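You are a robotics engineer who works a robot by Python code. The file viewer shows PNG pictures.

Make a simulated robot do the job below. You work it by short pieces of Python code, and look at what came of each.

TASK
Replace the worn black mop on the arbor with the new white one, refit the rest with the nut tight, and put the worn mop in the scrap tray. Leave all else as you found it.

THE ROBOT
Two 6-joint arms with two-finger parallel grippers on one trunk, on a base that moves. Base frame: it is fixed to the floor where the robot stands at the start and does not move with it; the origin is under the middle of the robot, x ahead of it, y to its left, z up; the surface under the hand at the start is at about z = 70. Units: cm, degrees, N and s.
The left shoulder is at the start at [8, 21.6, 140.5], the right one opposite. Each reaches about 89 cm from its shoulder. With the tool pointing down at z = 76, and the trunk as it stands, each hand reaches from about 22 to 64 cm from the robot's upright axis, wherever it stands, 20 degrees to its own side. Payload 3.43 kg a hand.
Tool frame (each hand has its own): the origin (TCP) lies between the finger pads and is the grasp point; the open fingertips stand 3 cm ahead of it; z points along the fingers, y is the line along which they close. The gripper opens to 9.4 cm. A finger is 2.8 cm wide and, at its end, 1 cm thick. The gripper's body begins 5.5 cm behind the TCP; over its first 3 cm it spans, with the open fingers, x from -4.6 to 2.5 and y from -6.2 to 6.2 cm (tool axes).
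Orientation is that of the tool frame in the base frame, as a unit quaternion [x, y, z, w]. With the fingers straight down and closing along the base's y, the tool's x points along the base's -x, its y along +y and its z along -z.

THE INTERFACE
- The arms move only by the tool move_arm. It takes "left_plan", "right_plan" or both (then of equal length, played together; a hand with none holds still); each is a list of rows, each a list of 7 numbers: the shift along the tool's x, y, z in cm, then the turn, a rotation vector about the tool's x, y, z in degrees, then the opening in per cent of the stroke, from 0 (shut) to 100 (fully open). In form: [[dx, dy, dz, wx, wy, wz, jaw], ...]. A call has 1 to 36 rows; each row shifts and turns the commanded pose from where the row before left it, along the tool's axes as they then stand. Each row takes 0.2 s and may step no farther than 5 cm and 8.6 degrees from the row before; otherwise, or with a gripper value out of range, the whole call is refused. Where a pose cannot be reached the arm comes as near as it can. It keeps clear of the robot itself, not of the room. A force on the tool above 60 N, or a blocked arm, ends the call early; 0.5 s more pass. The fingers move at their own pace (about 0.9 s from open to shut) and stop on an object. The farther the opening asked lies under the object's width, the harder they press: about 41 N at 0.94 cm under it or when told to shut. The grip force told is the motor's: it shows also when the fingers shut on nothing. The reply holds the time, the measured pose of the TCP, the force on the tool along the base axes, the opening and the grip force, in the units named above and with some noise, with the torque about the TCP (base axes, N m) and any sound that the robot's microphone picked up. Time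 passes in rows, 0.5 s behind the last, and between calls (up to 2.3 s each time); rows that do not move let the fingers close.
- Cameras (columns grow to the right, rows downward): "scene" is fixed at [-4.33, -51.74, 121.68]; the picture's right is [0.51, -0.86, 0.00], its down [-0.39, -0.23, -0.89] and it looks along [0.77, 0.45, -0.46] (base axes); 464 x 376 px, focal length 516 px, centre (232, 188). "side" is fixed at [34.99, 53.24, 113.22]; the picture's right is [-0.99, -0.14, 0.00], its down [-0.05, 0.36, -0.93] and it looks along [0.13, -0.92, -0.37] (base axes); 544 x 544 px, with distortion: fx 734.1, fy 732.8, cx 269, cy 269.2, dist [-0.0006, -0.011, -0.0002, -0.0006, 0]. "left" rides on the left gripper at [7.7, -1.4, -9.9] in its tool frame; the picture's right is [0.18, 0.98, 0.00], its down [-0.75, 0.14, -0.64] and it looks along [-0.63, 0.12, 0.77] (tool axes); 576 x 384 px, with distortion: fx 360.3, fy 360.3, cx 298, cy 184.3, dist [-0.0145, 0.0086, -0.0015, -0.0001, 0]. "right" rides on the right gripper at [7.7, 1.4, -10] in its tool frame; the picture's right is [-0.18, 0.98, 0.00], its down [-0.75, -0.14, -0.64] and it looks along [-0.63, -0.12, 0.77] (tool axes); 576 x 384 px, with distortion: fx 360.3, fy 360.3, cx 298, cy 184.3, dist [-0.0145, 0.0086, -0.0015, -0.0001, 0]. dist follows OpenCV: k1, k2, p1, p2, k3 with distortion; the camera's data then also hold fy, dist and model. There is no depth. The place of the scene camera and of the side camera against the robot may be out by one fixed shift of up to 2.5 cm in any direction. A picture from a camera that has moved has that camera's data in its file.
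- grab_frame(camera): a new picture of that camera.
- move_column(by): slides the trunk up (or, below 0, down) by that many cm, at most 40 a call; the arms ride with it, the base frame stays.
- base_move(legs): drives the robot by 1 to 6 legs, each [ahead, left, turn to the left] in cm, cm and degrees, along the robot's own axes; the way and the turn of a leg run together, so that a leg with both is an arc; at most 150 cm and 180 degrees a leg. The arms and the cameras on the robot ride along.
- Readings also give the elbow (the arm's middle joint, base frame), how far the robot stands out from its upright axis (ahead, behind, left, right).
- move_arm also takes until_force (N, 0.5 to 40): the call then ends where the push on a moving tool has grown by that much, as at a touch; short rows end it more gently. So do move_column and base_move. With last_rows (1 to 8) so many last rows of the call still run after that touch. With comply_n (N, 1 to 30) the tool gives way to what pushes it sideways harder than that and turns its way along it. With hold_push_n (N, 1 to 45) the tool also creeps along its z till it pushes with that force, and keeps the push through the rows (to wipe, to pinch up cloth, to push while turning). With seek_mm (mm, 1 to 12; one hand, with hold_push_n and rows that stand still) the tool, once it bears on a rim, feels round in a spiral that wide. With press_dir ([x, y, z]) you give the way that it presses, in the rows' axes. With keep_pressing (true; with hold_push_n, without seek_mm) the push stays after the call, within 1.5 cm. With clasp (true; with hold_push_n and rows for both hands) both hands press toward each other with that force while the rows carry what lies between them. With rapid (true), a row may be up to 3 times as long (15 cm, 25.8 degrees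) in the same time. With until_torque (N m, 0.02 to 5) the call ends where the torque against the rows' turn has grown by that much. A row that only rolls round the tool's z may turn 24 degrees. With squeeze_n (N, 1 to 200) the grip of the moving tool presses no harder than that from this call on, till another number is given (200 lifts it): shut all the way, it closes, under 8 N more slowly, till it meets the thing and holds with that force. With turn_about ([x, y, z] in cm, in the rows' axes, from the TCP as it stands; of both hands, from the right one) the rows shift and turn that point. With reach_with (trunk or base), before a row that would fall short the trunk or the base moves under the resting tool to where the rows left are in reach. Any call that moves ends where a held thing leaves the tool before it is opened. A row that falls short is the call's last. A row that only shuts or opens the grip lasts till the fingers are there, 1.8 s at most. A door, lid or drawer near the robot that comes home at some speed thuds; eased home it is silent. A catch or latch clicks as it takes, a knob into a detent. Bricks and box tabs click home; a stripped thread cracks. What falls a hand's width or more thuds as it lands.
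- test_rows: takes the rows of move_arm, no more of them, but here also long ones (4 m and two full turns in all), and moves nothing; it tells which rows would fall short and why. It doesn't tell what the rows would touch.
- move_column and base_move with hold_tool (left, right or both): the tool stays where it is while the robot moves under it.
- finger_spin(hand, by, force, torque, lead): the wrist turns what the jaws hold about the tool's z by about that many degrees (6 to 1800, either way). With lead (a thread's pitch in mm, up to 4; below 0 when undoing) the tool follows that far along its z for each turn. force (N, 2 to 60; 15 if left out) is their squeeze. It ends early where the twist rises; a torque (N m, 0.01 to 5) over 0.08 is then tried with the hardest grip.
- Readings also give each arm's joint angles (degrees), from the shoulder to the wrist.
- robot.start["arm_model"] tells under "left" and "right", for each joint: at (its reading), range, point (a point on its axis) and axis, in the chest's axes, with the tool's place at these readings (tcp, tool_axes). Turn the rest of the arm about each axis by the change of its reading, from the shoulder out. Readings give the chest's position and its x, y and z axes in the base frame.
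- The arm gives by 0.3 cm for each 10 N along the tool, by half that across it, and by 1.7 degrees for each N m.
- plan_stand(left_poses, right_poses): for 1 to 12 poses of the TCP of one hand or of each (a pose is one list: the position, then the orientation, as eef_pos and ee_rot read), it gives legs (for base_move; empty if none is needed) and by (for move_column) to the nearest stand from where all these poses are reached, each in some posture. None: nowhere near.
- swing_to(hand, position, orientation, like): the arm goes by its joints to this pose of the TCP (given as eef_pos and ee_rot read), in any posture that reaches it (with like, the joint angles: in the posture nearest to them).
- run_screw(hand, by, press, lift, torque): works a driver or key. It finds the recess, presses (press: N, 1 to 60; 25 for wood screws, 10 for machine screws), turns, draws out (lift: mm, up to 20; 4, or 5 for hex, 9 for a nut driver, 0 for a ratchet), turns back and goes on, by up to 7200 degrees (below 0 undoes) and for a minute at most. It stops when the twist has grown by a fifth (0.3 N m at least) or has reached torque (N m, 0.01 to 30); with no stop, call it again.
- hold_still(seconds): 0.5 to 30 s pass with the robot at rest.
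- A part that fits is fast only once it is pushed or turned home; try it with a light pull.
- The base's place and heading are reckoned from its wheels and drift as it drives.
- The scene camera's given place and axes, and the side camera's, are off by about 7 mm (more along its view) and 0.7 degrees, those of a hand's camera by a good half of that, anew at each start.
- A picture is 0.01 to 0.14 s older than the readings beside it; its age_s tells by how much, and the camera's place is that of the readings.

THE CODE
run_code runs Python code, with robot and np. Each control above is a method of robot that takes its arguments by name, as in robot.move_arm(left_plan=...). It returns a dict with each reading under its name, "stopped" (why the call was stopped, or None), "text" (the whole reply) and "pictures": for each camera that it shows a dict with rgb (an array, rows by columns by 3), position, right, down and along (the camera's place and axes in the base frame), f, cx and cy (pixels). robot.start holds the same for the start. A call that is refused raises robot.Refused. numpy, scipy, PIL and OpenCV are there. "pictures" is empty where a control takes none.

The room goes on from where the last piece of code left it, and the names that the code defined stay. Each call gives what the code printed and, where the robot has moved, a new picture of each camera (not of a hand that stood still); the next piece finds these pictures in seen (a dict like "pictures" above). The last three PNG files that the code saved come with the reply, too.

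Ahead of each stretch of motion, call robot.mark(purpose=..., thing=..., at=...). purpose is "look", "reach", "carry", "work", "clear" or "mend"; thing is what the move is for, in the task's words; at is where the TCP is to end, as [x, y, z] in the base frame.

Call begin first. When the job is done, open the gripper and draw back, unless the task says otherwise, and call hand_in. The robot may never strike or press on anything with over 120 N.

Request:
begin()

```text
The code runs in /workdir/runs/start0.
time: 0.0
left_eef_pos: [50.99, 8.21, 96.52]
left_ee_rot: [0.0, 1.0, 0.0, 0.0]
left_force: [0.1, 0.0, 0.3]
left_ft_torque: [0.02, 0.03, 0.01]
left_finger_gap: 9.39
left_gripper_force: 0.2
left_joint angles: [-17.3, 17.7, 0.0, 96.9, 0.0, -114.6, 17.3]
left_elbow: [21.89, 17.13, 107.2]
right_eef_pos: [50.44, -34.13, 87.34]
right_ee_rot: [0.0, 1.0, 0.001, 0.0]
right_force: [0.2, 0.3, 0.1]
right_ft_torque: [-0.01, -0.01, 0.03]
right_finger_gap: 9.41
right_gripper_force: 0.0
right_joint angles: [16.6, 13.8, 0.0, 85.7, 0.0, -99.5, -16.6]
right_elbow: [19.72, -25.09, 106.17]
trunk travel left (down, up): [-73.7, 10.3]
robot x, y, heading: [-0.04, -0.1, -0.0]
stands out: [55.9, 33.2, 30.4, 40.4]
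chest position: [-0.13, 0.06, 140.5]
chest axes: [[1.0, 0.0, -0.0002], [0.0, 1.0, 0.0001], [0.0002, -0.0001, 1.0]]
at 0 s; pictures: scene, right, left, side
```

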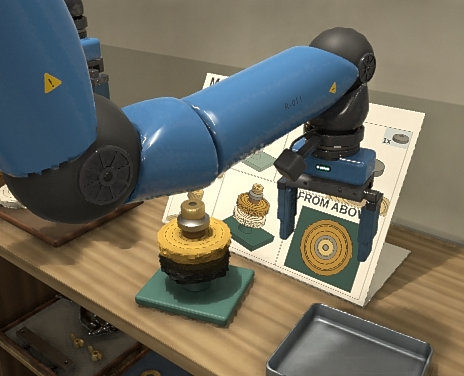

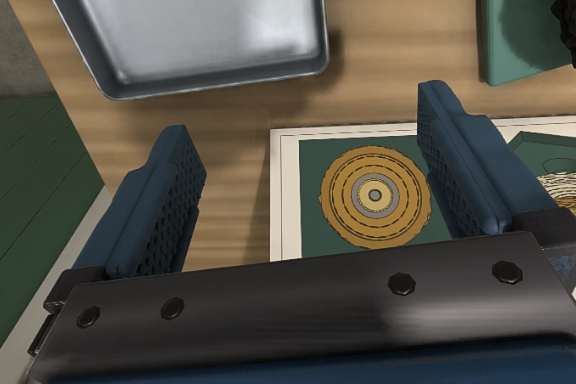

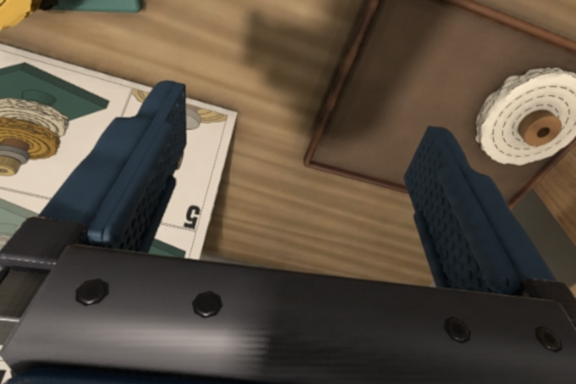

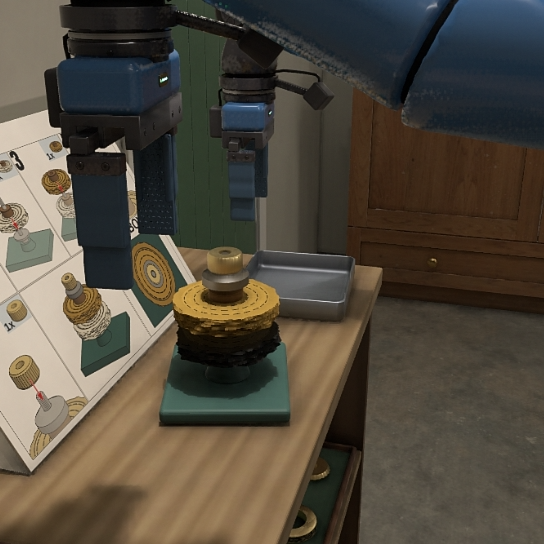

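```python
from PIL import Image
import cv2, os
print(os.getcwd())
print(robot.start.keys())
P=robot.start['pictures']
for k,v in P.items():
    print(k,{a:(b if a!='rgb' else b.shape) for a,b in v.items()})
def crop(pic,box,s,name):
    im=Image.fromarray(pic['rgb'] if isinstance(pic,dict) else pic).crop(box)
    im=im.resize((int(im.width*s),int(im.height*s)),Image.BICUBIC); im.save(name)
crop(P['scene'],(120,60,440,340),3.5,'a.png')
crop(P['side'],(0,100,300,480),3,'b.png')
crop(P['side'],(150,230,310,430),6,'c.png')
print(robot.start['arm_model'])
```

```text
/workdir/runs/start0
dict_keys(['stopped', 'text', 'time', 'left_eef_pos', 'left_ee_rot', 'left_force', 'left_ft_torque', 'left_finger_gap', 'left_gripper_force', 'left_joint angles', 'left_elbow', 'right_eef_pos', 'right_ee_rot', 'right_force', 'right_ft_torque', 'right_finger_gap', 'right_gripper_force', 'right_joint angles', 'right_elbow', 'trunk travel left (down, up)', 'robot x, y, heading', 'stands out', 'chest position', 'chest axes', 'pictures', 'arm_model'])
scene {'position': array([ -4.33, -51.74, 121.68]), 'right': array([ 0.5066, -0.8622,  0.    ]), 'down': array([-0.3928, -0.2308, -0.8902]), 'along': array([ 0.7675,  0.451 , -0.4555]), 'f': 516.5, 'cx': 232.0, 'cy': 188.0, 'age_s': 0.015, 'rgb': (376, 464, 3)}
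right {'position': array([ 42.64, -32.57,  97.26]), 'right': array([0.1858, 0.9826, 0.001 ]), 'down': array([ 0.7536, -0.1431,  0.6416]), 'along': array([ 0.6306, -0.1184, -0.7671]), 'f': 360.3, 'cx': 298.0, 'cy': 184.3, 'fy': 360.3, 'dist': array([-0.0145,  0.0086, -0.0015, -0.0001,  0.    ]), 'model': 'radial', 'age_s': 0.023, 'rgb': (384, 576, 3)}
left {'position': array([ 43.14,   6.79, 106.43]), 'right': array([-1.826e-01,  9.832e-01,  7.000e-04]), 'down': array([0.7536, 0.1395, 0.6424]), 'along': array([ 0.6315,  0.1178, -0.7664]), 'f': 360.3, 'cx': 298.0, 'cy': 184.3, 'fy': 360.3, 'dist': array([-0.0145,  0.0086, -0.0015, -0.0001,  0.    ]), 'model': 'radial', 'age_s': 0.03, 'rgb': (384, 576, 3)}
side {'position': array([ 34.99,  53.24, 113.22]), 'right': array([-0.9896, -0.144 ,  0.    ]), 'down': array([-0.053 ,  0.3644, -0.9297]), 'along': array([ 0.1339, -0.9201, -0.3682]), 'f': 734.1, 'cx': 269.0, 'cy': 269.2, 'fy': 732.8, 'dist': array([-0.0006, -0.011 , -0.0002, -0.0006,  0.    ]), 'model': 'radial', 'age_s': 0.034, 'rgb': (544, 544, 3)}
{'left': {'at': [-17.33, 17.71, 0.0, 96.89, 0.0, -114.59, 17.32], 'range': [[-107.0, 107.0], [-66.0, 124.0], [0.0, 0.0], [2.0, 147.0], [-164.0, 164.0], [-115.0, 115.0], [-172.0, 172.0]], 'point': [[7.97, 21.57, 10.21], [7.97, 21.57, 0.02], [11.13, 20.58, -10.34], [21.87, 17.24, -33.38], [32.16, 14.02, -32.51], [50.9, 8.18, -23.52], [50.9, 8.18, -30.52]], 'axis': [[-0.0002, 0.0001, 1.0], [-0.2978, -0.9546, 0.0], [0.0, 0.0, 0.0], [-0.2978, -0.9546, 0.0], [-0.8679, 0.2708, -0.4165], [-0.2978, -0.9546, -0.0001], [-0.0003, 0.0, 1.0]], 'slides': [False, False, False, False, False, False, False], 'tcp': [50.91, 8.18, -44.02], 'tool_axes': [[-1.0, 0.0, -0.0003], [0.0, 1.0, 0.0], [0.0003, 0.0, -1.0]]}, 'right': {'at': [16.58, 13.79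, 0.0, 85.7, 0.0, -99.5, -16.58], 'range': [[-107.0, 107.0], [-66.0, 124.0], [0.0, 0.0], [2.0, 147.0], [-164.0, 164.0], [-115.0, 115.0], [-172.0, 172.0]], 'point': [[7.97, -21.55, 10.21], [7.97, -21.56, 0.02], [10.45, -22.3, -10.53], [19.7, -25.05, -34.29], [29.89, -28.08, -36.26], [50.31, -34.16, -32.69], [50.31, -34.16, -39.69]], 'axis': [[0.0002, -0.0001, -1.0], [-0.2853, -0.9584, 0.0], [0.0, 0.0, 0.0], [-0.2853, -0.9584, 0.0], [0.9453, -0.2814, 0.1652], [-0.2853, -0.9584, 0.0001], [0.0002, -0.0001, -1.0]], 'slides': [False, False, False, False, False, False, False], 'tcp': [50.31, -34.16, -53.19], 'tool_axes': [[-1.0, 0.0, -0.0002], [0.0, 1.0, -0.0001], [0.0002, -0.0001, -1.0]]}}
at 0 s; pictures: a.png, b.png, c.png
```

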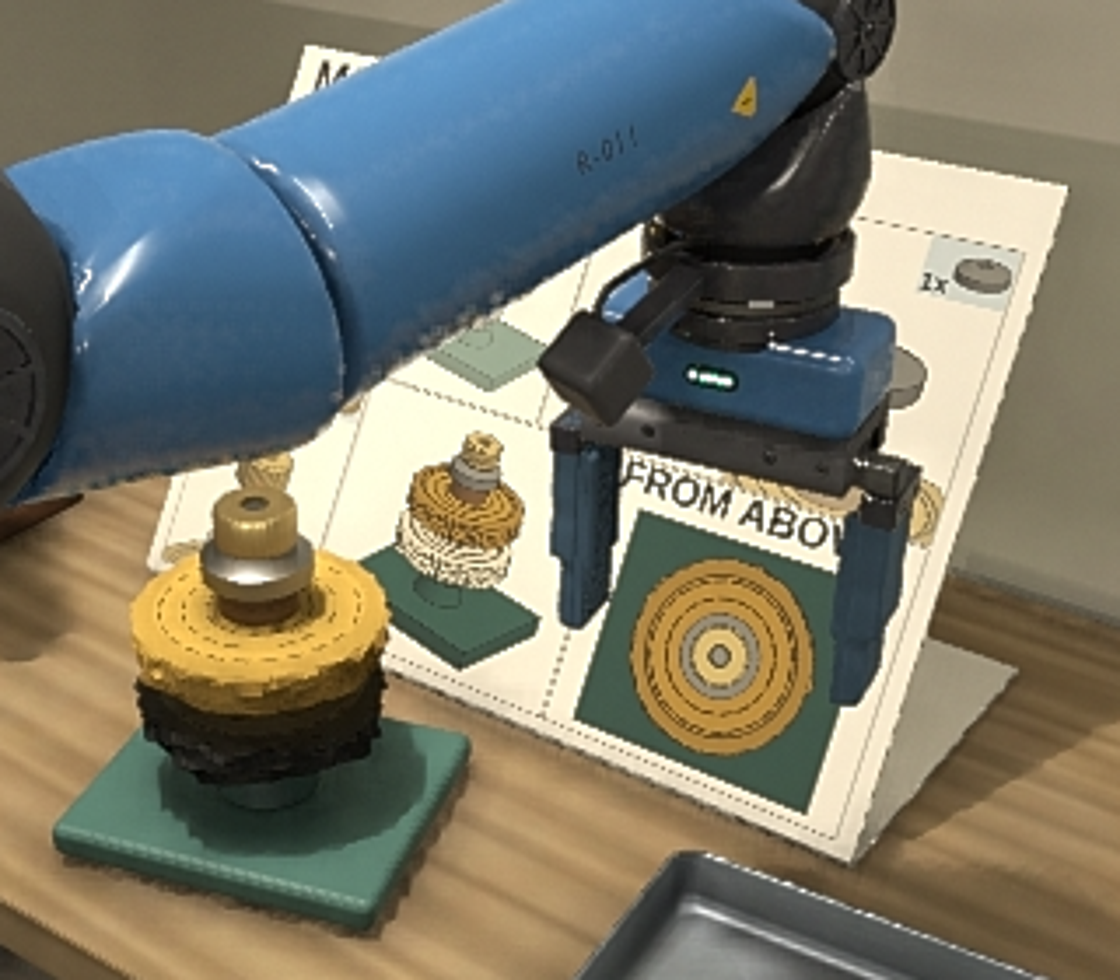

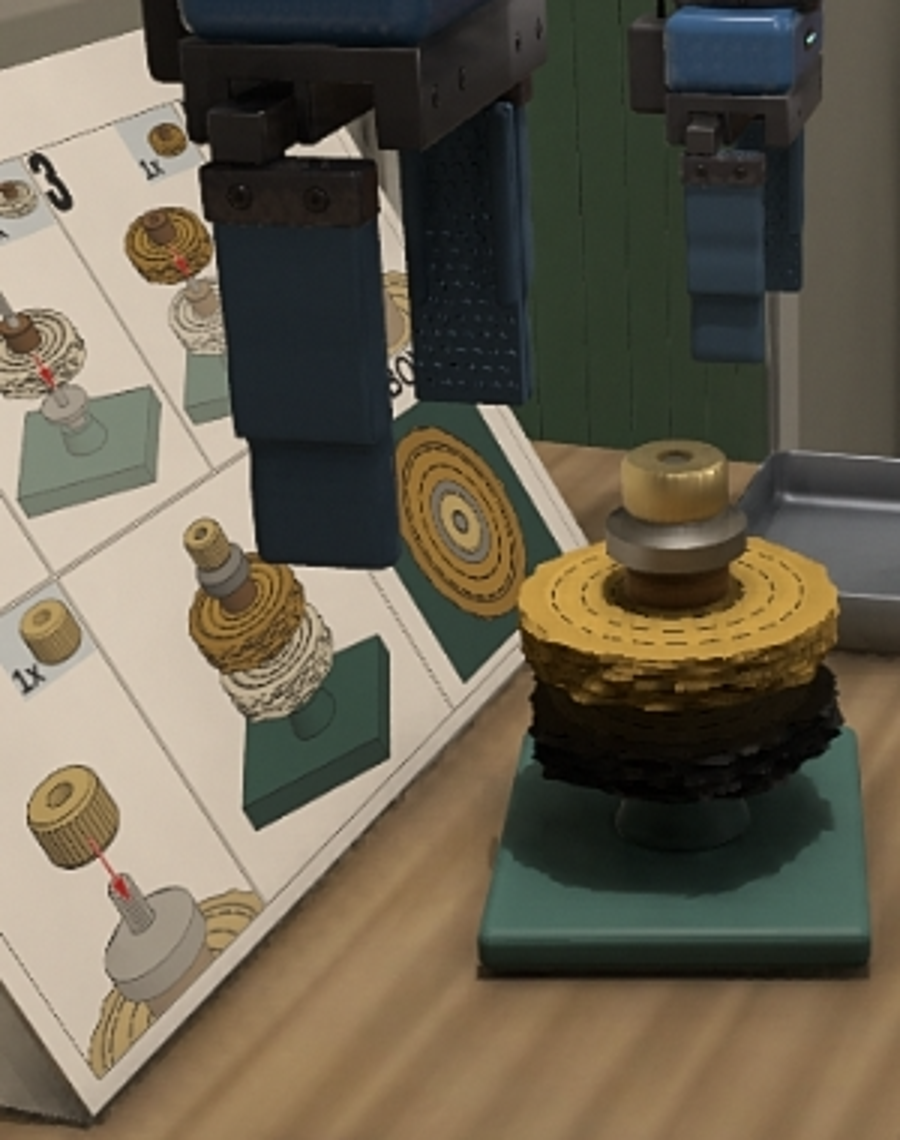

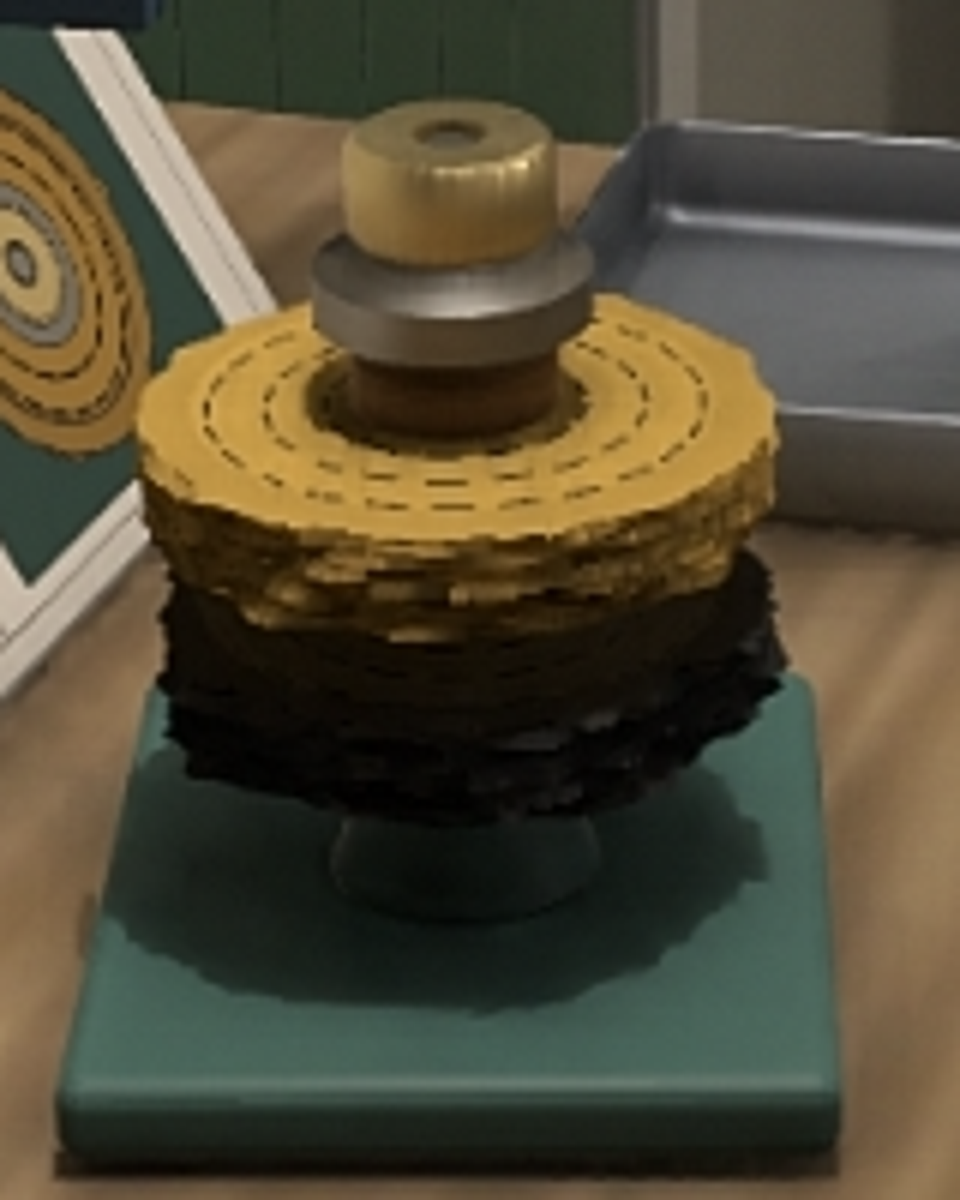

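```python
from scipy.spatial.transform import Rotation as Rot
from scipy.optimize import least_squares
np.set_printoptions(precision=2,suppress=True,linewidth=150)
def KD(p):
    K=np.array([[p['f'],0,p['cx']],[0,p.get('fy',p['f']),p['cy']],[0,0,1.]])
    return K,np.array(p.get('dist',np.zeros(5)),float)
def RC(p):
    M=np.array([p['right'],p['down'],p['along']],float)
    U,_,V=np.linalg.svd(M); return U@V
def ray(p,u,v):
    K,D=KD(p); x=cv2.undistortPoints(np.array([[[u,v]]],float),K,D)[0,0]
    d=RC(p).T@np.array([x[0],x[1],1]); return np.array(p['position'],float),d/np.linalg.norm(d)
def proj(p,X):
    K,D=KD(p); X=np.atleast_2d(np.array(X,float)); Y=(X-p['position'])@RC(p).T
    r=cv2.projectPoints(Y,np.zeros(3),np.zeros(3),K,D)[0][:,0]
    return r if len(r)>1 else r[0]
def onz(p,u,v,z):
    o,d=ray(p,u,v); return o+d*(z-o[2])/d[2]
def tri(*obs):
    A=np.zeros((3,3));b=np.zeros(3);rs=[ray(*o) for o in obs]
    for o,d in rs:
        M=np.eye(3)-np.outer(d,d);A+=M;b+=M@o
    X=np.linalg.solve(A,b)
    return X,[round(float(np.linalg.norm(np.cross(X-o,d))),2) for o,d in rs]
S,D_,L,R=P['scene'],P['side'],P['left'],P['right']
print('nut top',tri((S,120+255/3.5-.5,60+503/3.5-.5),(D_,150+449/6-.5,230+133/6-.5)))
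print('base corner near side right / scene left',tri((S,120+53/3.5,60+832/3.5),(D_,150+838/6,230+1085/6)))
print('base corner far right',tri((S,120+372/3.5,60+905/3.5),(D_,150+808/6,230+680/6)))
for z in (70,71.5):
    print(z,[onz(D_,150+a/6,230+b/6,z) for a,b in [(58,1160),(840,1160),(60,1085),(838,1085),(808,680)]])
    print(z,[onz(S,120+a/3.5,60+b/3.5,z) for a,b in [(53,850),(372,930),(470,765),(53,832),(372,905),(470,740)]])
    print(z,[onz(R,a,b,z) for a,b in [(488,86),(575,66)]])
    print(z,[onz(L,a,b,z) for a,b in [(143,12),(60,10)]])
print('white hub',[onz(L,544,132,z) for z in (72,73,74,75)])
print('brown tray',[onz(L,a,b,71) for a,b in [(305,164),(375,0),(512,205),(450,0),(575,45)]])
print('scrap',[onz(R,a,b,73) for a,b in [(108,100),(328,72),(52,0),(325,0)]],[onz(S,a,b,73) for a,b in [(315,303),(432,345),(266,368)]],[onz(D_,a,b,73) for a,b in [(258,251),(355,257),(345,302)]])
print('sheet',[onz(S,a,b,70) for a,b in [(364,307),(163,222),(410,251)]],onz(D_,31,473,70),onz(R,271,129,70),onz(L,237,111,70))
crop(L,(376,0,576,230),4.5,'a.png')
crop(S,(0,150,160,280),6,'b.png')
crop(R,(0,0,576,384),2,'c.png')
```

```text
nut top (array([ 48.83, -14.44,  87.03]), [0.9, 0.9])
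base corner near side right / scene left (array([41.34, -8.85, 72.82]), [0.79, 0.79])
base corner far right (array([ 43.79, -22.93,  73.06]), [0.58, 0.58])
70 [array([55.69, -9.77, 70.  ]), array([ 42.23, -11.73,  70.  ]), array([ 56.33, -12.09,  70.  ]), array([ 42.54, -14.09,  70.  ]), array([ 45.03, -29.62,  70.  ])]
70 [array([41.95, -7.35, 70.  ]), array([ 44.69, -21.98,  70.  ]), array([ 56.55, -20.2 ,  70.  ]), array([42.9 , -6.55, 70.  ]), array([ 45.99, -21.2 ,  70.  ]), array([ 58.27, -19.27,  70.  ])]
70 [array([ 57.78, -19.82,  70.  ]), array([ 57.32, -13.38,  70.  ])]
70 [array([54.98, -5.86, 70.  ]), array([ 56.22, -13.55,  70.  ])]
71.5 [array([54.98, -7.59, 71.5 ]), array([41.97, -9.47, 71.5 ]), array([55.59, -9.83, 71.5 ]), array([ 42.28, -11.76,  71.5 ]), array([ 44.68, -26.74,  71.5 ])]
71.5 [array([40.6 , -8.64, 71.5 ]), array([ 43.26, -22.84,  71.5 ]), array([ 54.78, -21.11,  71.5 ]), array([41.53, -7.86, 71.5 ]), array([ 44.52, -22.09,  71.5 ]), array([ 56.45, -20.22,  71.5 ])]
71.5 [array([ 56.94, -20.52,  71.5 ]), array([ 56.51, -14.44,  71.5 ])]
71.5 [array([54.5 , -5.34, 71.5 ]), array([ 55.68, -12.71,  71.5 ])]
white hub [array([59.04, 37.73, 72.  ]), array([58.58, 36.83, 73.  ]), array([58.12, 35.94, 74.  ]), array([57.66, 35.04, 75.  ])]
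brown tray [array([68.99, 12.49, 71.  ]), array([49.82, 15.1 , 71.  ]), array([70.69, 41.44, 71.  ]), array([48.57, 21.75, 71.  ]), array([50.07, 35.54, 71.  ])]
scrap [array([ 52.05, -48.55,  73.  ]), array([ 52.96, -32.37,  73.  ]), array([ 45.23, -48.47,  73.  ]), array([ 48.37, -31.94,  73.  ])] [array([ 52.37, -32.3 ,  73.  ]), array([ 52.27, -48.59,  73.  ]), array([ 37.88, -31.79,  73.  ])] [array([ 52.47, -54.78,  73.  ]), array([ 37.14, -54.28,  73.  ]), array([ 37.84, -36.91,  73.  ])]
sheet [array([ 58.76, -37.86,  70.  ]), array([63.42,  3.64, 70.  ]), array([ 77.59, -40.22,  70.  ])] [65.32  0.01 70.  ] [ 58.42 -37.93  70.  ] [63.81  3.66 70.  ]
at 0 s; pictures: a.png, b.png, c.png
```

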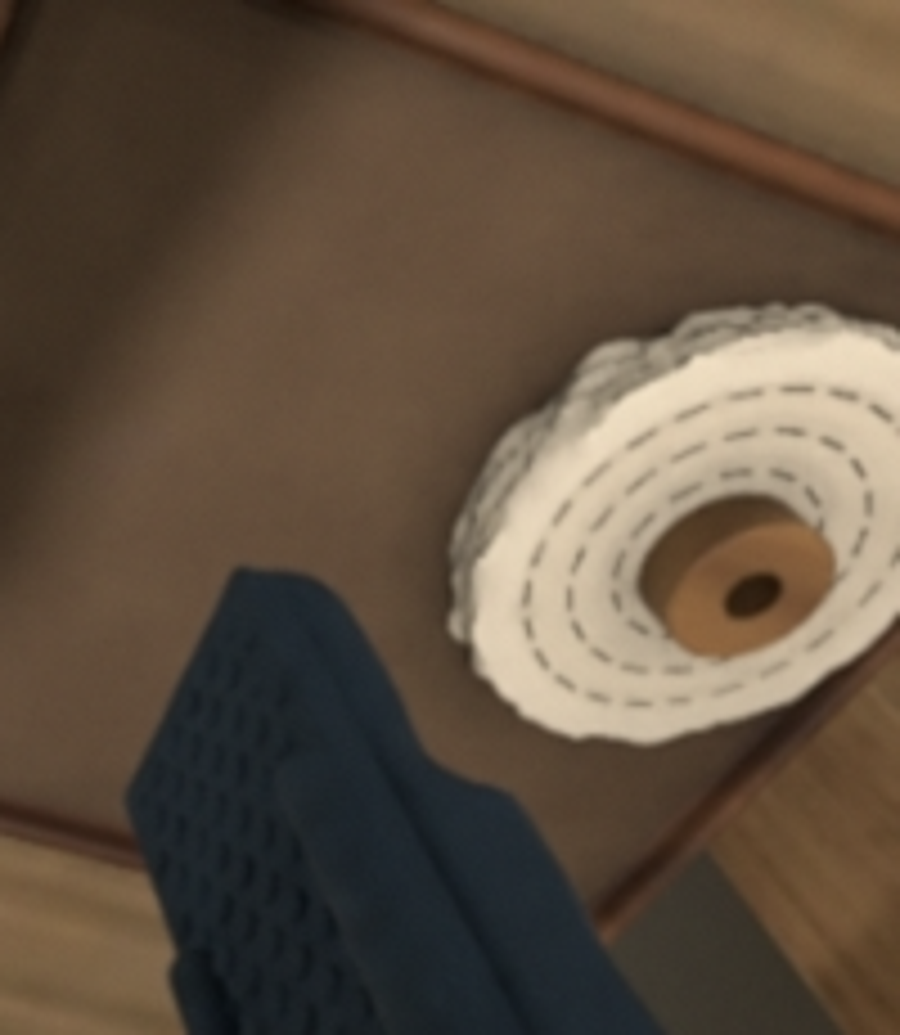

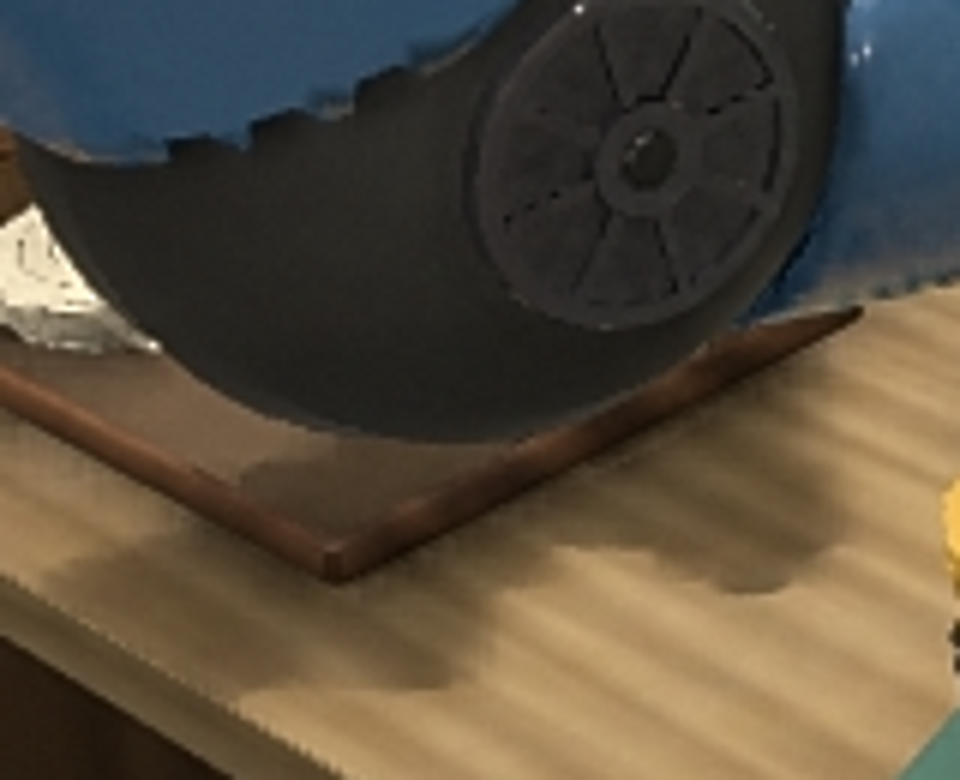

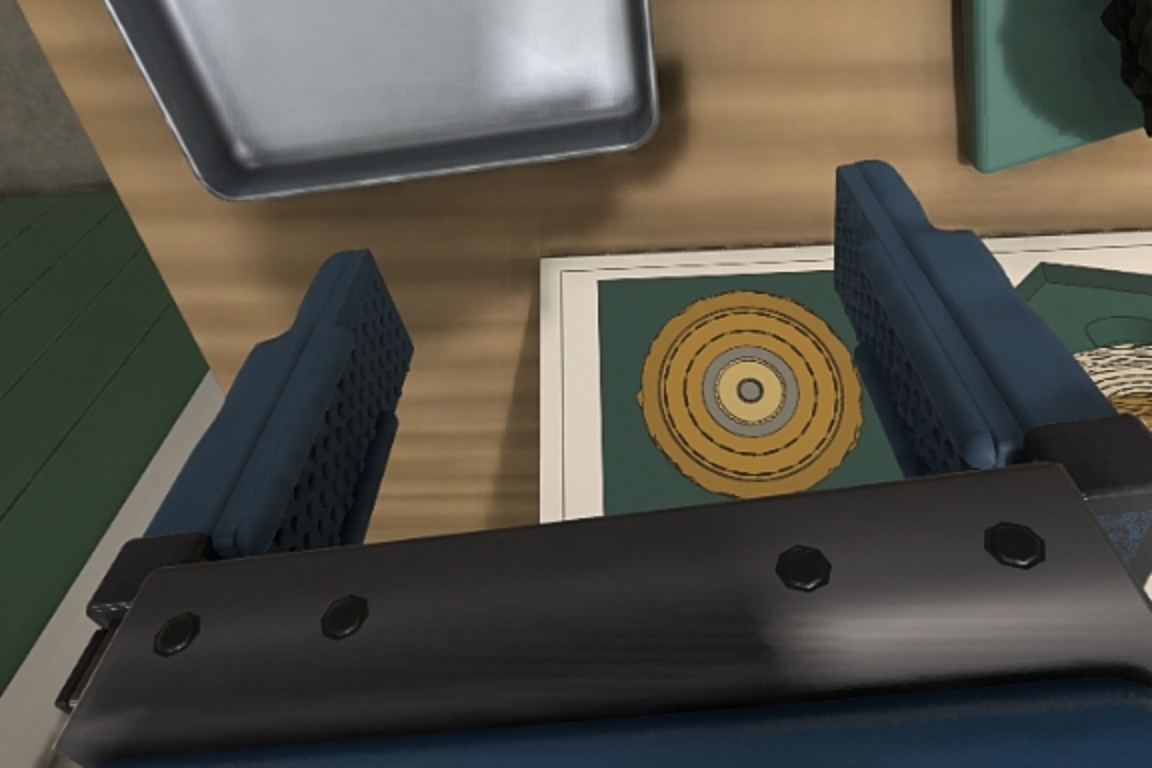

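```python
def pose(r,h): return np.array(r[h+'_eef_pos'],float),Rot.from_quat(r[h+'_ee_rot'])
def tips(r,h):
    p,q=pose(r,h); g=r[h+'_finger_gap']/2
    return np.array([p+q.apply([x,s*(g+t),3]) for s in (1,-1) for t in (0,1) for x in (1.4,-1.4)])
def overlay(pic,pts,box,s,name,lines=()):
    im=np.array(Image.fromarray(pic['rgb']).crop(box).resize((int((box[2]-box[0])*s),int((box[3]-box[1])*s)),Image.BICUBIC))
    f=lambda X:((np.atleast_2d(proj(pic,X))+.5-np.array(box[:2]))*s-.5)
    if len(pts):
        for i,(u,v) in enumerate(f(pts)):
            cv2.circle(im,(int(round(u)),int(round(v))),3,(255,0,0),-1); cv2.putText(im,str(i),(int(u)+4,int(v)-4),0,.45,(255,255,0),1)
    for ln in lines:
        cv2.polylines(im,[np.round(f(ln)*16).astype(np.int32)],False,(0,255,0),1,cv2.LINE_AA,4)
    if name: Image.fromarray(im).save(name)
    return im
st=robot.start
def bright(p,g=0.6):
    q=dict(p); q['rgb']=(255*(p['rgb']/255.)**g).astype(np.uint8); return q
overlay(bright(D_),np.vstack([tips(st,'left'),tips(st,'right')]),(70,170,290,310),6,'a.png')
overlay(bright(S),tips(st,'right'),(260,170,400,280),8,'b.png')
overlay(bright(R),tips(st,'right'),(100,50,520,280),3,'c.png')
```

```text
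at 0 s; pictures: a.png, b.png, c.png
```

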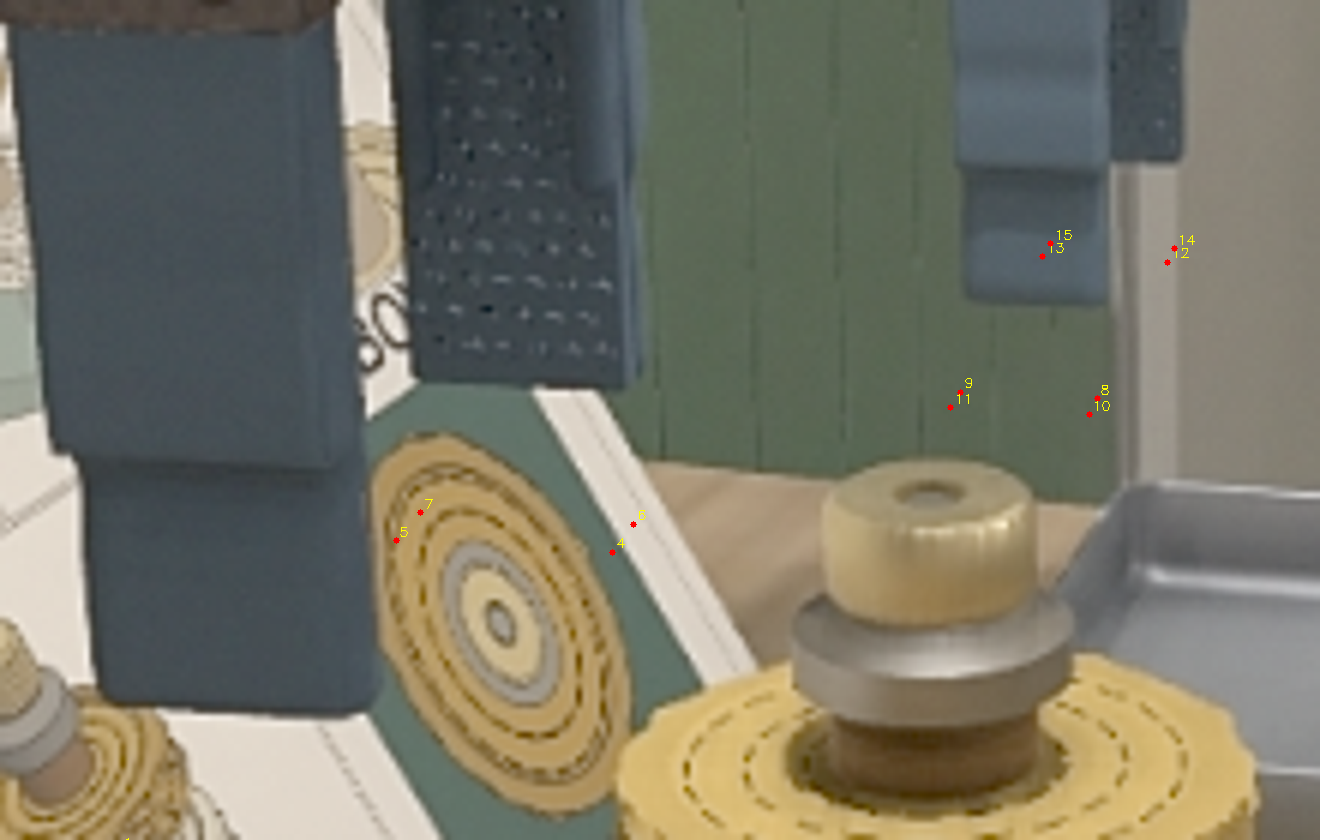

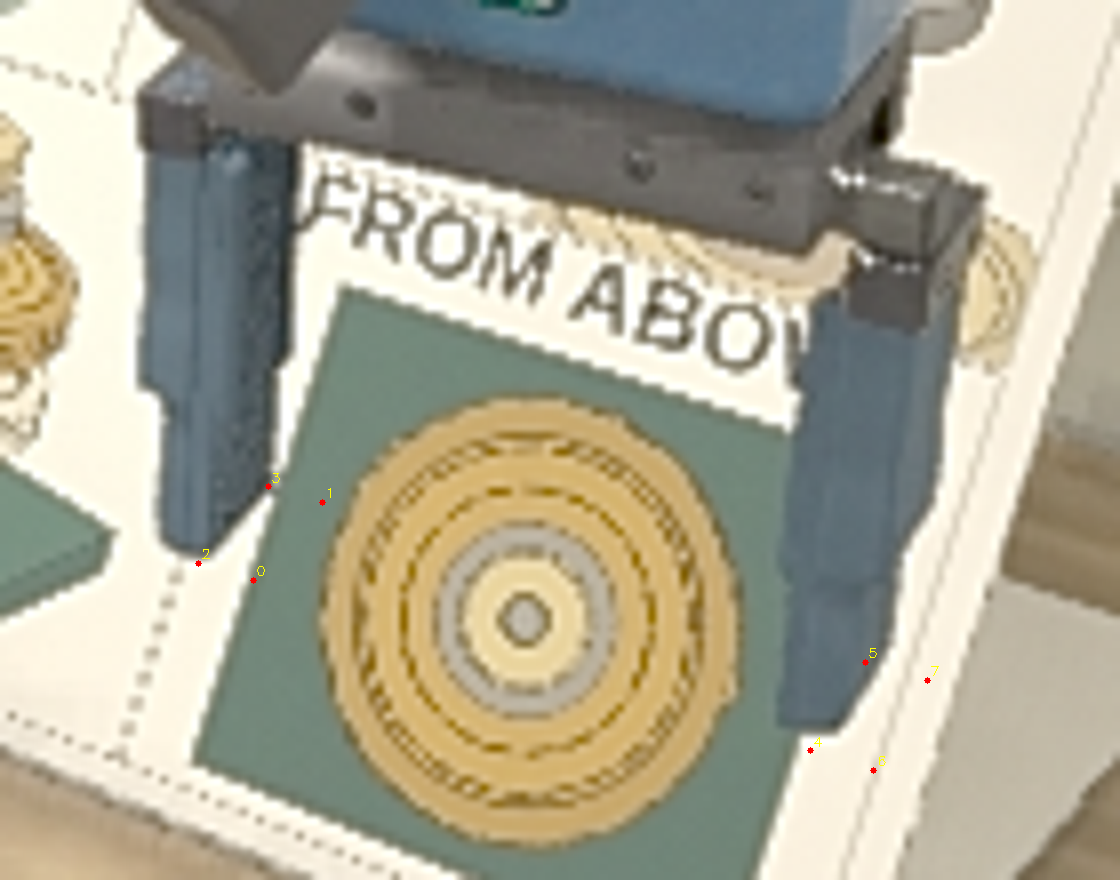

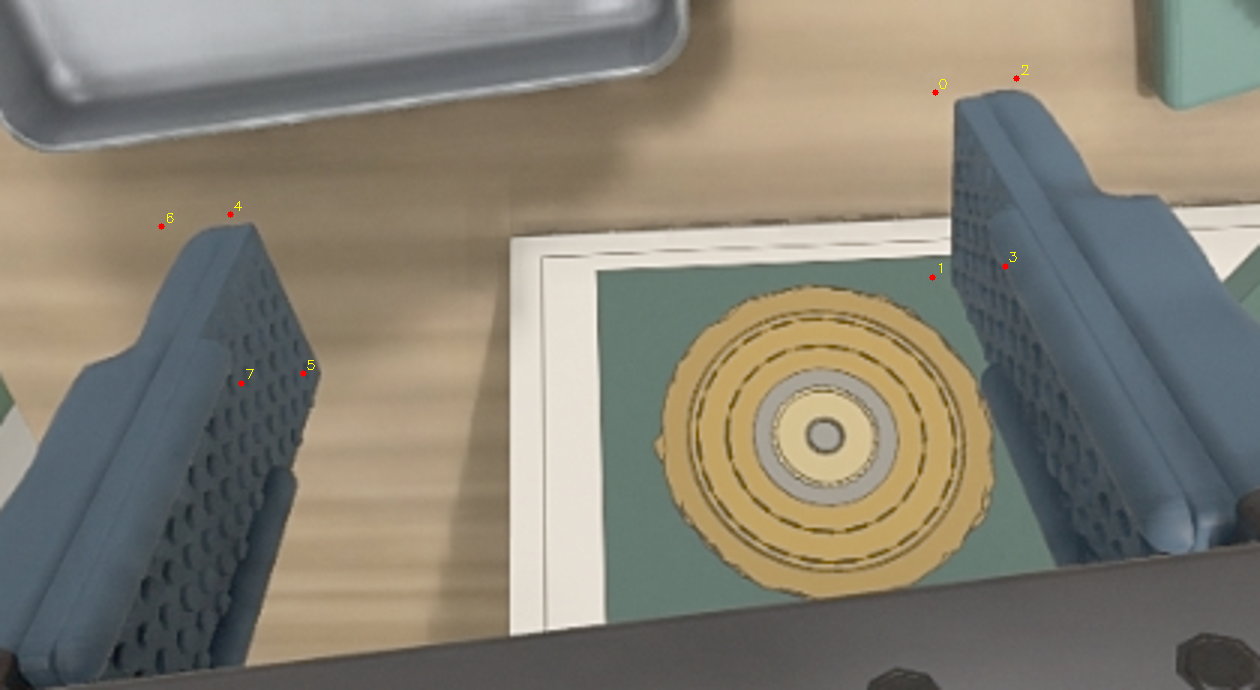

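```python
def grid(pic,box,s,name=None,step=10,g=0.7):
    rgb=pic['rgb'] if isinstance(pic,dict) else pic
    rgb=(255*(rgb/255.)**g).astype(np.uint8)
    im=np.array(Image.fromarray(rgb).crop(box).resize((int((box[2]-box[0])*s),int((box[3]-box[1])*s)),Image.BICUBIC))
    for u in range(-(-box[0]//step)*step,box[2],step):
        x=int((u+.5-box[0])*s); cv2.line(im,(x,0),(x,6),(255,255,0),1); cv2.putText(im,str(u),(x-10,18),0,.35,(255,255,0),1)
    for v in range(-(-box[1]//step)*step,box[3],step):
        y=int((v+.5-box[1])*s); cv2.line(im,(0,y),(6,y),(255,255,0),1); cv2.putText(im,str(v),(8,y+4),0,.35,(255,255,0),1)
    if name: Image.fromarray(im).save(name)
    return im
overlay(bright(L),tips(st,'left'),(100,0,520,230),3,'a.png')
grid(S,(125,185,265,335),7,'b.png')
grid(D_,(0,230,200,490),4.5,'c.png')
```

```text
at 0 s; pictures: a.png, b.png, c.png
```

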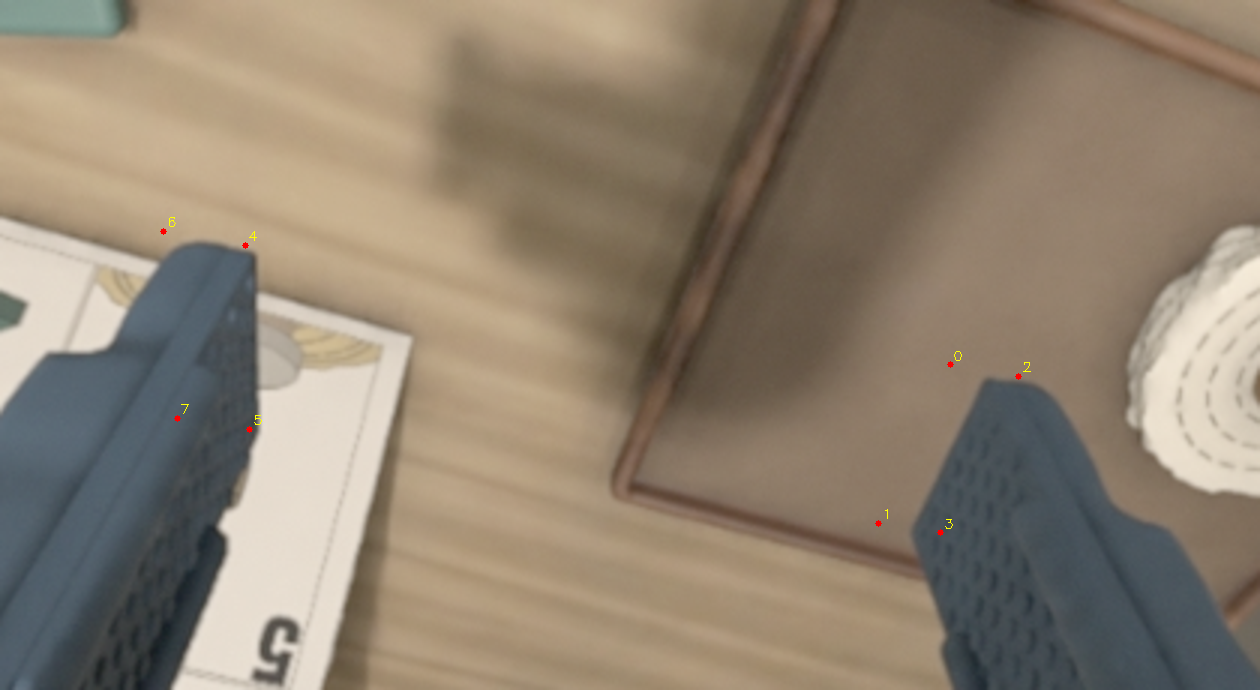

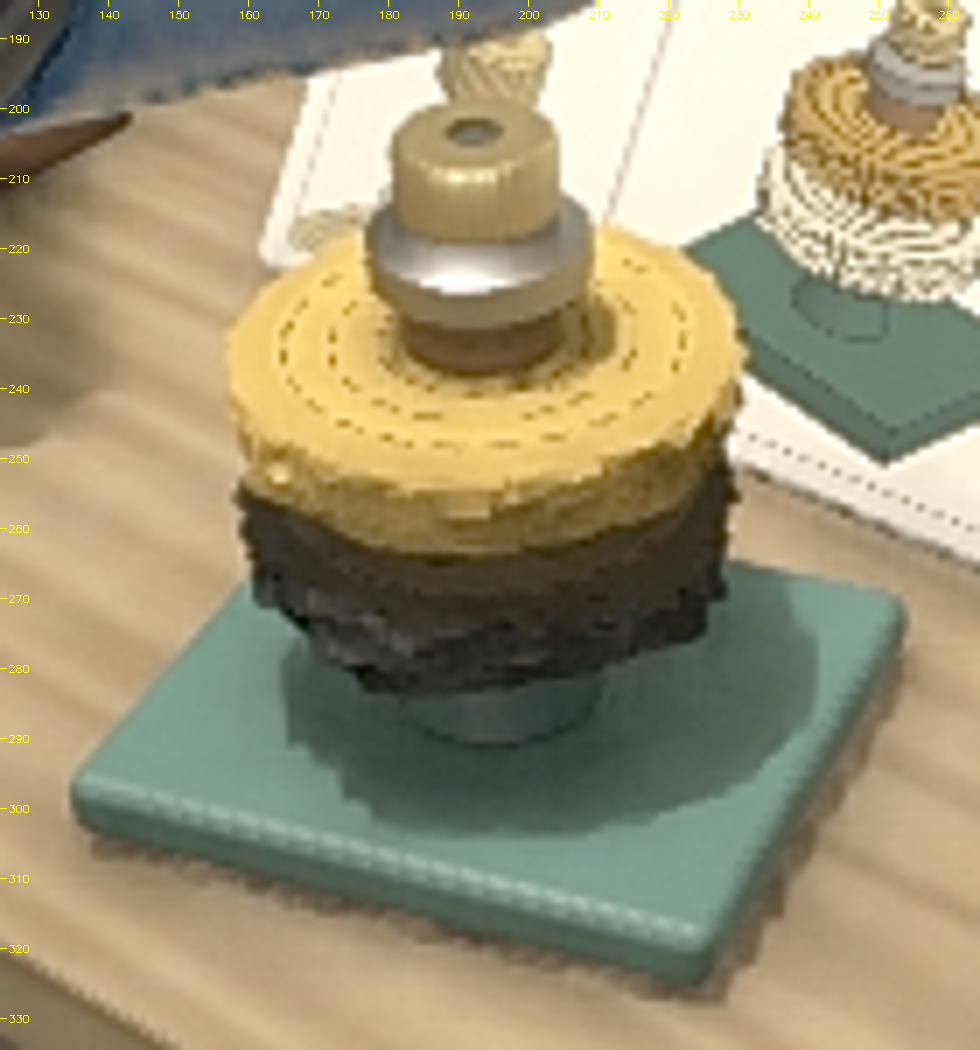

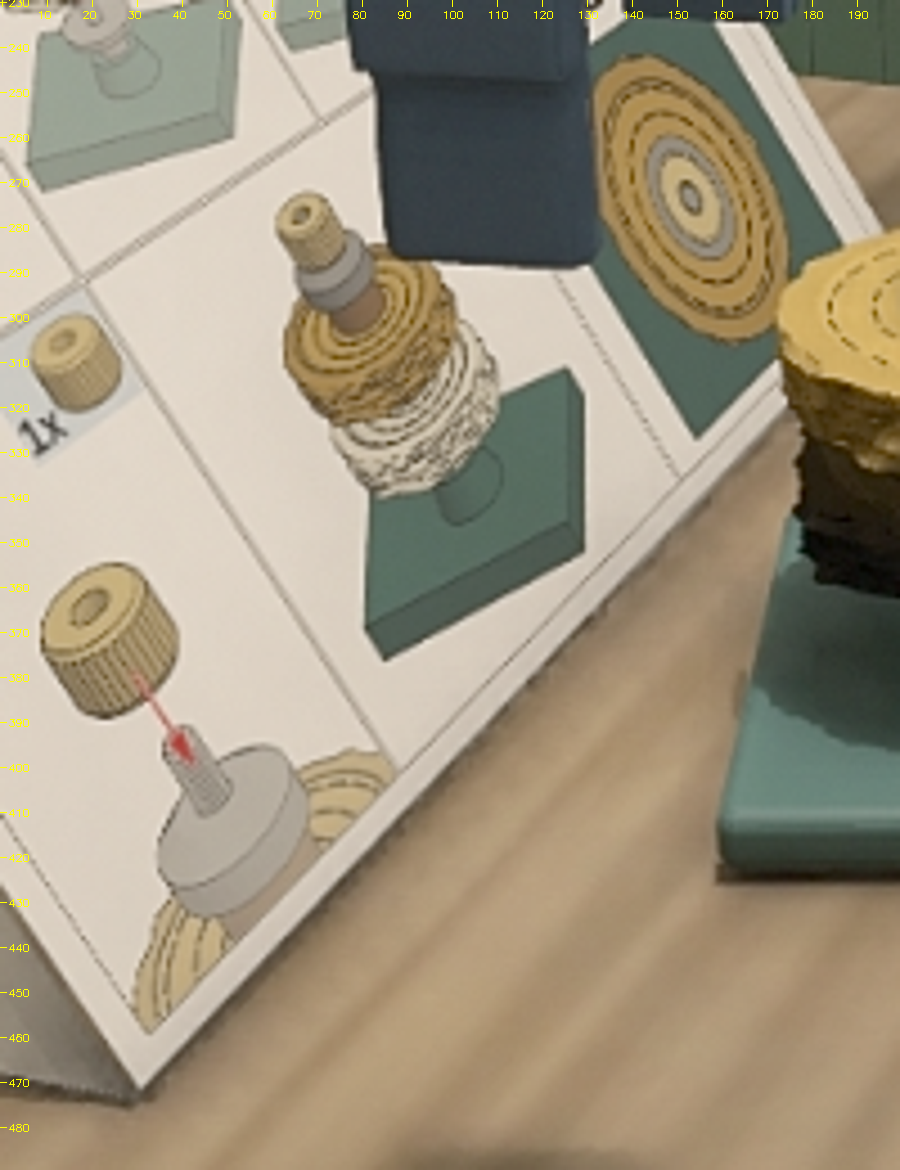

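```python
def px(box,s,a,b): return (box[0]+(a+.5)/s-.5, box[1]+(b+.5)/s-.5)
CAL={k:np.zeros(6) for k in P}
def adj(p,c):
    q=dict(p); M=RC(p); q['position']=np.array(p['position'],float)+M.T@c[:3]
    M2=Rot.from_rotvec(np.radians(c[3:])).as_matrix()@M
    q['right'],q['down'],q['along']=M2; return q
tl,tr=tips(st,'left'),tips(st,'right')
KN=[]  # (cam,pic,X,uv,sigma)
for i,a in {0:(955,100),1:(952,287),4:(252,222),5:(321,373)}.items(): KN.append(('right',R,tr[i],px((100,50),3,*a),1.5))
for i,a in {0:(987,378),1:(912,532),4:(256,254),5:(258,430)}.items(): KN.append(('left',L,tl[i],px((100,0),3,*a),1.5))
for i,a in {2:(352,716),3:(97,704),4:(624,390),5:(413,379)}.items(): KN.append(('side',D_,tl[i],px((70,170),6,*a),1.2))
for i,a in {2:(1104,304),3:(965,299),4:(1176,162)}.items(): KN.append(('side',D_,tr[i],px((70,170),6,*a),1.))
for i,a in {0:(208,558),1:(276,484),2:(160,545),4:(778,724),6:(840,738)}.items(): KN.append(('scene',S,tr[i],px((260,170),8,*a),1.))
SH={'c':[('scene',S,px((260,170),8,525,620)),('right',R,px((100,50),3,825,436)),('side',D_,px((70,170),6,500,622))],
'gbl':[('scene',S,px((260,170),8,192,764)),('side',D_,px((0,230),4.5,697,439))],
'gbr':[('right',R,px((100,50),3,598,270)),('scene',S,px((120,60),3.5,806,812))],
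'sl':[('left',L,px((100,0),3,412,336)),('side',D_,px((0,230),4.5,140,1088)),('scene',S,px((125,185),7,258,258))],
'sr':[('right',R,px((100,50),3,511,237)),('scene',S,px((120,60),3.5,853,861))],
'nut':[('scene',S,px((125,185),7,475,131)),('side',D_,px((70,170),6,930,493))],
'db':[('scene',S,px((125,185),7,886,464)),('side',D_,px((0,230),4.5,585,550))]}
cams=['scene','side','left','right']
def ba(extra=None):
    names=list(SH)
    x0=np.concatenate([CAL[c] for c in cams]+[tri(*[(adj(p,CAL[c]),*uv) for c,p,uv in SH[n]])[0] for n in names])
    def f(x):
        C={c:x[6*i:6*i+6] for i,c in enumerate(cams)}; r=[]
        for c in cams:
            sg=np.array([1.5,1.5,1.5,.6,.6,.6]) if c in('scene','side') else np.array([.3,.3,.3,.35,.35,.35])
            r+=list(C[c]/sg)
        for c,p,X,uv,s in KN: r+=list((proj(adj(p,C[c]),X)-uv)/s)
        for j,n in enumerate(names):
            for c,p,uv in SH[n]: r+=list((proj(adj(p,C[c]),x[24+3*j:27+3*j])-uv)/.6)
        return np.array(r)
    s=least_squares(f,x0)
    for i,c in enumerate(cams): CAL[c]=s.x[6*i:6*i+6]; print(c,CAL[c])
    cov=np.sqrt(np.diag(np.linalg.inv(s.jac.T@s.jac)))
    out={n:s.x[24+3*j:27+3*j] for j,n in enumerate(names)}
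    for j,n in enumerate(names): print(n,out[n],cov[24+3*j:27+3*j])
    print(s.fun[24:].round(1))
    return out
pts=ba()
def C(c,pics=None): return adj((pics or seen)[c],CAL[c])
```

```text
scene [ 0.78  0.49  0.62 -0.16 -0.03 -0.81]
side [-0.01  1.59 -0.12  0.38  0.12  0.47]
left [-0.25 -0.21  0.47  0.07  0.21  0.14]
right [-0.22 -0.13 -0.07  0.23  0.17  0.21]
c [ 62.43 -30.36  75.79] [0.13 0.08 0.13]
gbl [ 60.6  -24.13  71.28] [0.14 0.12 0.16]
gbr [ 58.93 -35.88  71.5 ] [0.22 0.09 0.28]
sl [63.88  3.33 70.06] [0.19 0.14 0.28]
sr [ 58.1  -38.28  70.37] [0.2  0.1  0.27]
nut [ 49.57 -14.4   85.52] [0.08 0.17 0.09]
db [ 61.59 -17.56  71.3 ] [0.14 0.13 0.18]
[ 0.2  0.2 -0.3 -0.8 -0.1 -0.6  0.2  0.8 -0.3 -1.1 -0.9  0.8  0.4 -1.2  0.7  1.7  0.5  0.3 -0.  -0.4  0.1  0.2 -0.6 -0.  -0.6  0.1 -0.4 -0.3  0.7
 -0.2  0.6  0.2  0.9 -0.4 -0.3 -0.2 -0.4 -0.2 -0.1  0.3  0.6 -0.5  0.2 -0.   0.3  0.4  0.  -0.   0.   0.  -0.1  0.1 -0.2  0.1 -0.1  0.   0.1  0.1
  0.  -0.3 -0.2  0.3 -0.6  0.3 -0.1  0.1 -0.1 -0.1 -0.2  0.4 -0.2 -0.2]
at 0 s; pictures: none, as the robot has not moved
```

```python
def circ(c,r,z,n=48):
    t=np.linspace(0,2*np.pi,n); return np.c_[c[0]+r*np.cos(t),c[1]+r*np.sin(t),np.full(n,z)]
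AX=np.array([49.57,-14.4])
Dc,Sc,Lc,Rc=C('side',P),C('scene',P),C('left',P),C('right',P)
def front_z(p,u,v,r,c=AX):
    o,d=ray(p,u,v); dist=np.linalg.norm(c-o[:2])-r; return o[2]+d[2]*dist/np.linalg.norm(d[:2])
def width(p,u0,u1,v,c=AX,z=84):
    return (u1-u0)/p['f']*((np.r_[c,z]-p['position'])@RC(p)[2])
b=(150,230)
print('nut',width(Dc,342/6,557/6,0),'washer',width(Dc,311/6,594/6,0),'hub',width(Dc,349/6,558/6,0),'yellow',width(Dc,137/6,778/6,0,z=82),'hole',width(Dc,412/6,486/6,0))
for n,r,v in [('nut bottom',1.6,268),('washer edge top',2.1,318),('washer bottom',2.1,366),('hub bottom',1.55,436),('yellow top',4.8,542),('yellow bottom',4.8,640),('black top',4.6,745),('black bottom',4.6,825),('ped',2.1,921)]:
    print(n,front_z(Dc,*px(b,6,452,v),r))
ls=[circ(AX,1.6,85.5),circ(AX,1.6,83.8),circ(AX,2.1,83.5),circ(AX,2.1,82.7),circ(AX,1.55,81.3),circ(AX,4.8,81.3)]
overlay(bright(Dc),[],(165,235,290,385),8,'a.png',ls)
overlay(bright(Sc),[],(150,190,240,295),10,'b.png',ls)
print('white',[onz(Lc,*px((376,0),4.5,753,595),z) for z in (73,73.5,74,74.5)])
print('brown tray',[onz(Lc,a,b,71) for a,b in [(305,164),(375,0),(512,205),(450,0),(575,45)]],onz(Sc,*px((0,150),6,335,550),71))
print('scrap',[onz(Rc,a,b,73) for a,b in [(108,100),(328,72),(52,0),(325,0)]],[onz(Sc,a,b,73) for a,b in [(315,303),(432,345),(266,368)]],[onz(Dc,a,b,73) for a,b in [(258,251),(355,257),(345,302)]])
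print('base',[onz(Sc,*px((125,185),7,a,b),71.5) for a,b in [(70,780),(712,945),(905,598)]],onz(Dc,*px((150,230),6,60,1085),71.5))
print('table edge',onz(Sc,0,246,70),onz(Sc,215,375,70),onz(Dc,382,268,70),onz(Dc,280,540,70))
print('sheet top',[ray(Sc,*a) for a in [(207,73),(425,113)]])
```

```text
nut 3.664438658920142 washer 4.823423909183257 hub 3.5621752544851617 yellow 11.034102018253005 hole 1.261248654698095
nut bottom 83.69604794733144
washer edge top 82.99811250660531
washer bottom 82.1227295165904
hub bottom 80.5808777462467
yellow top 80.15738279235308
yellow bottom 78.35934436362612
black top 76.2864850946992
black bottom 74.75849822123772
ped 71.40385407441396
white [array([58.58, 35.82, 73.  ]), array([58.35, 35.38, 73.5 ]), array([58.12, 34.93, 74.  ]), array([57.89, 34.49, 74.5 ])]
brown tray [array([68.91, 12.03, 71.  ]), array([49.98, 14.61, 71.  ]), array([70.51, 40.49, 71.  ]), array([48.76, 21.15, 71.  ]), array([50.22, 34.69, 71.  ])] [47.79 14.71 71.  ]
scrap [array([ 51.98, -48.92,  73.  ]), array([ 52.85, -32.68,  73.  ]), array([ 45.14, -48.83,  73.  ]), array([ 48.25, -32.25,  73.  ])] [array([ 52.19, -32.89,  73.  ]), array([ 51.75, -48.96,  73.  ]), array([ 37.96, -32.27,  73.  ])] [array([ 51.66, -48.09,  73.  ]), array([ 37.14, -47.99,  73.  ]), array([ 37.74, -31.67,  73.  ])]
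base [array([42.25, -8.07, 71.5 ]), array([ 44.51, -22.76,  71.5 ]), array([ 56.77, -20.66,  71.5 ])] [54.6  -5.99 71.5 ]
table edge [42.82 23.65 70.  ] [ 36.34 -25.89  70.  ] [ 33.03 -51.82  70.  ] [40.59  8.3  70.  ]
sheet top [(array([ -3.65, -52.24, 120.96]), array([ 0.81,  0.53, -0.25])), (array([ -3.65, -52.24, 120.96]), array([ 0.94,  0.15, -0.3 ]))]
at 0 s; pictures: a.png, b.png
```

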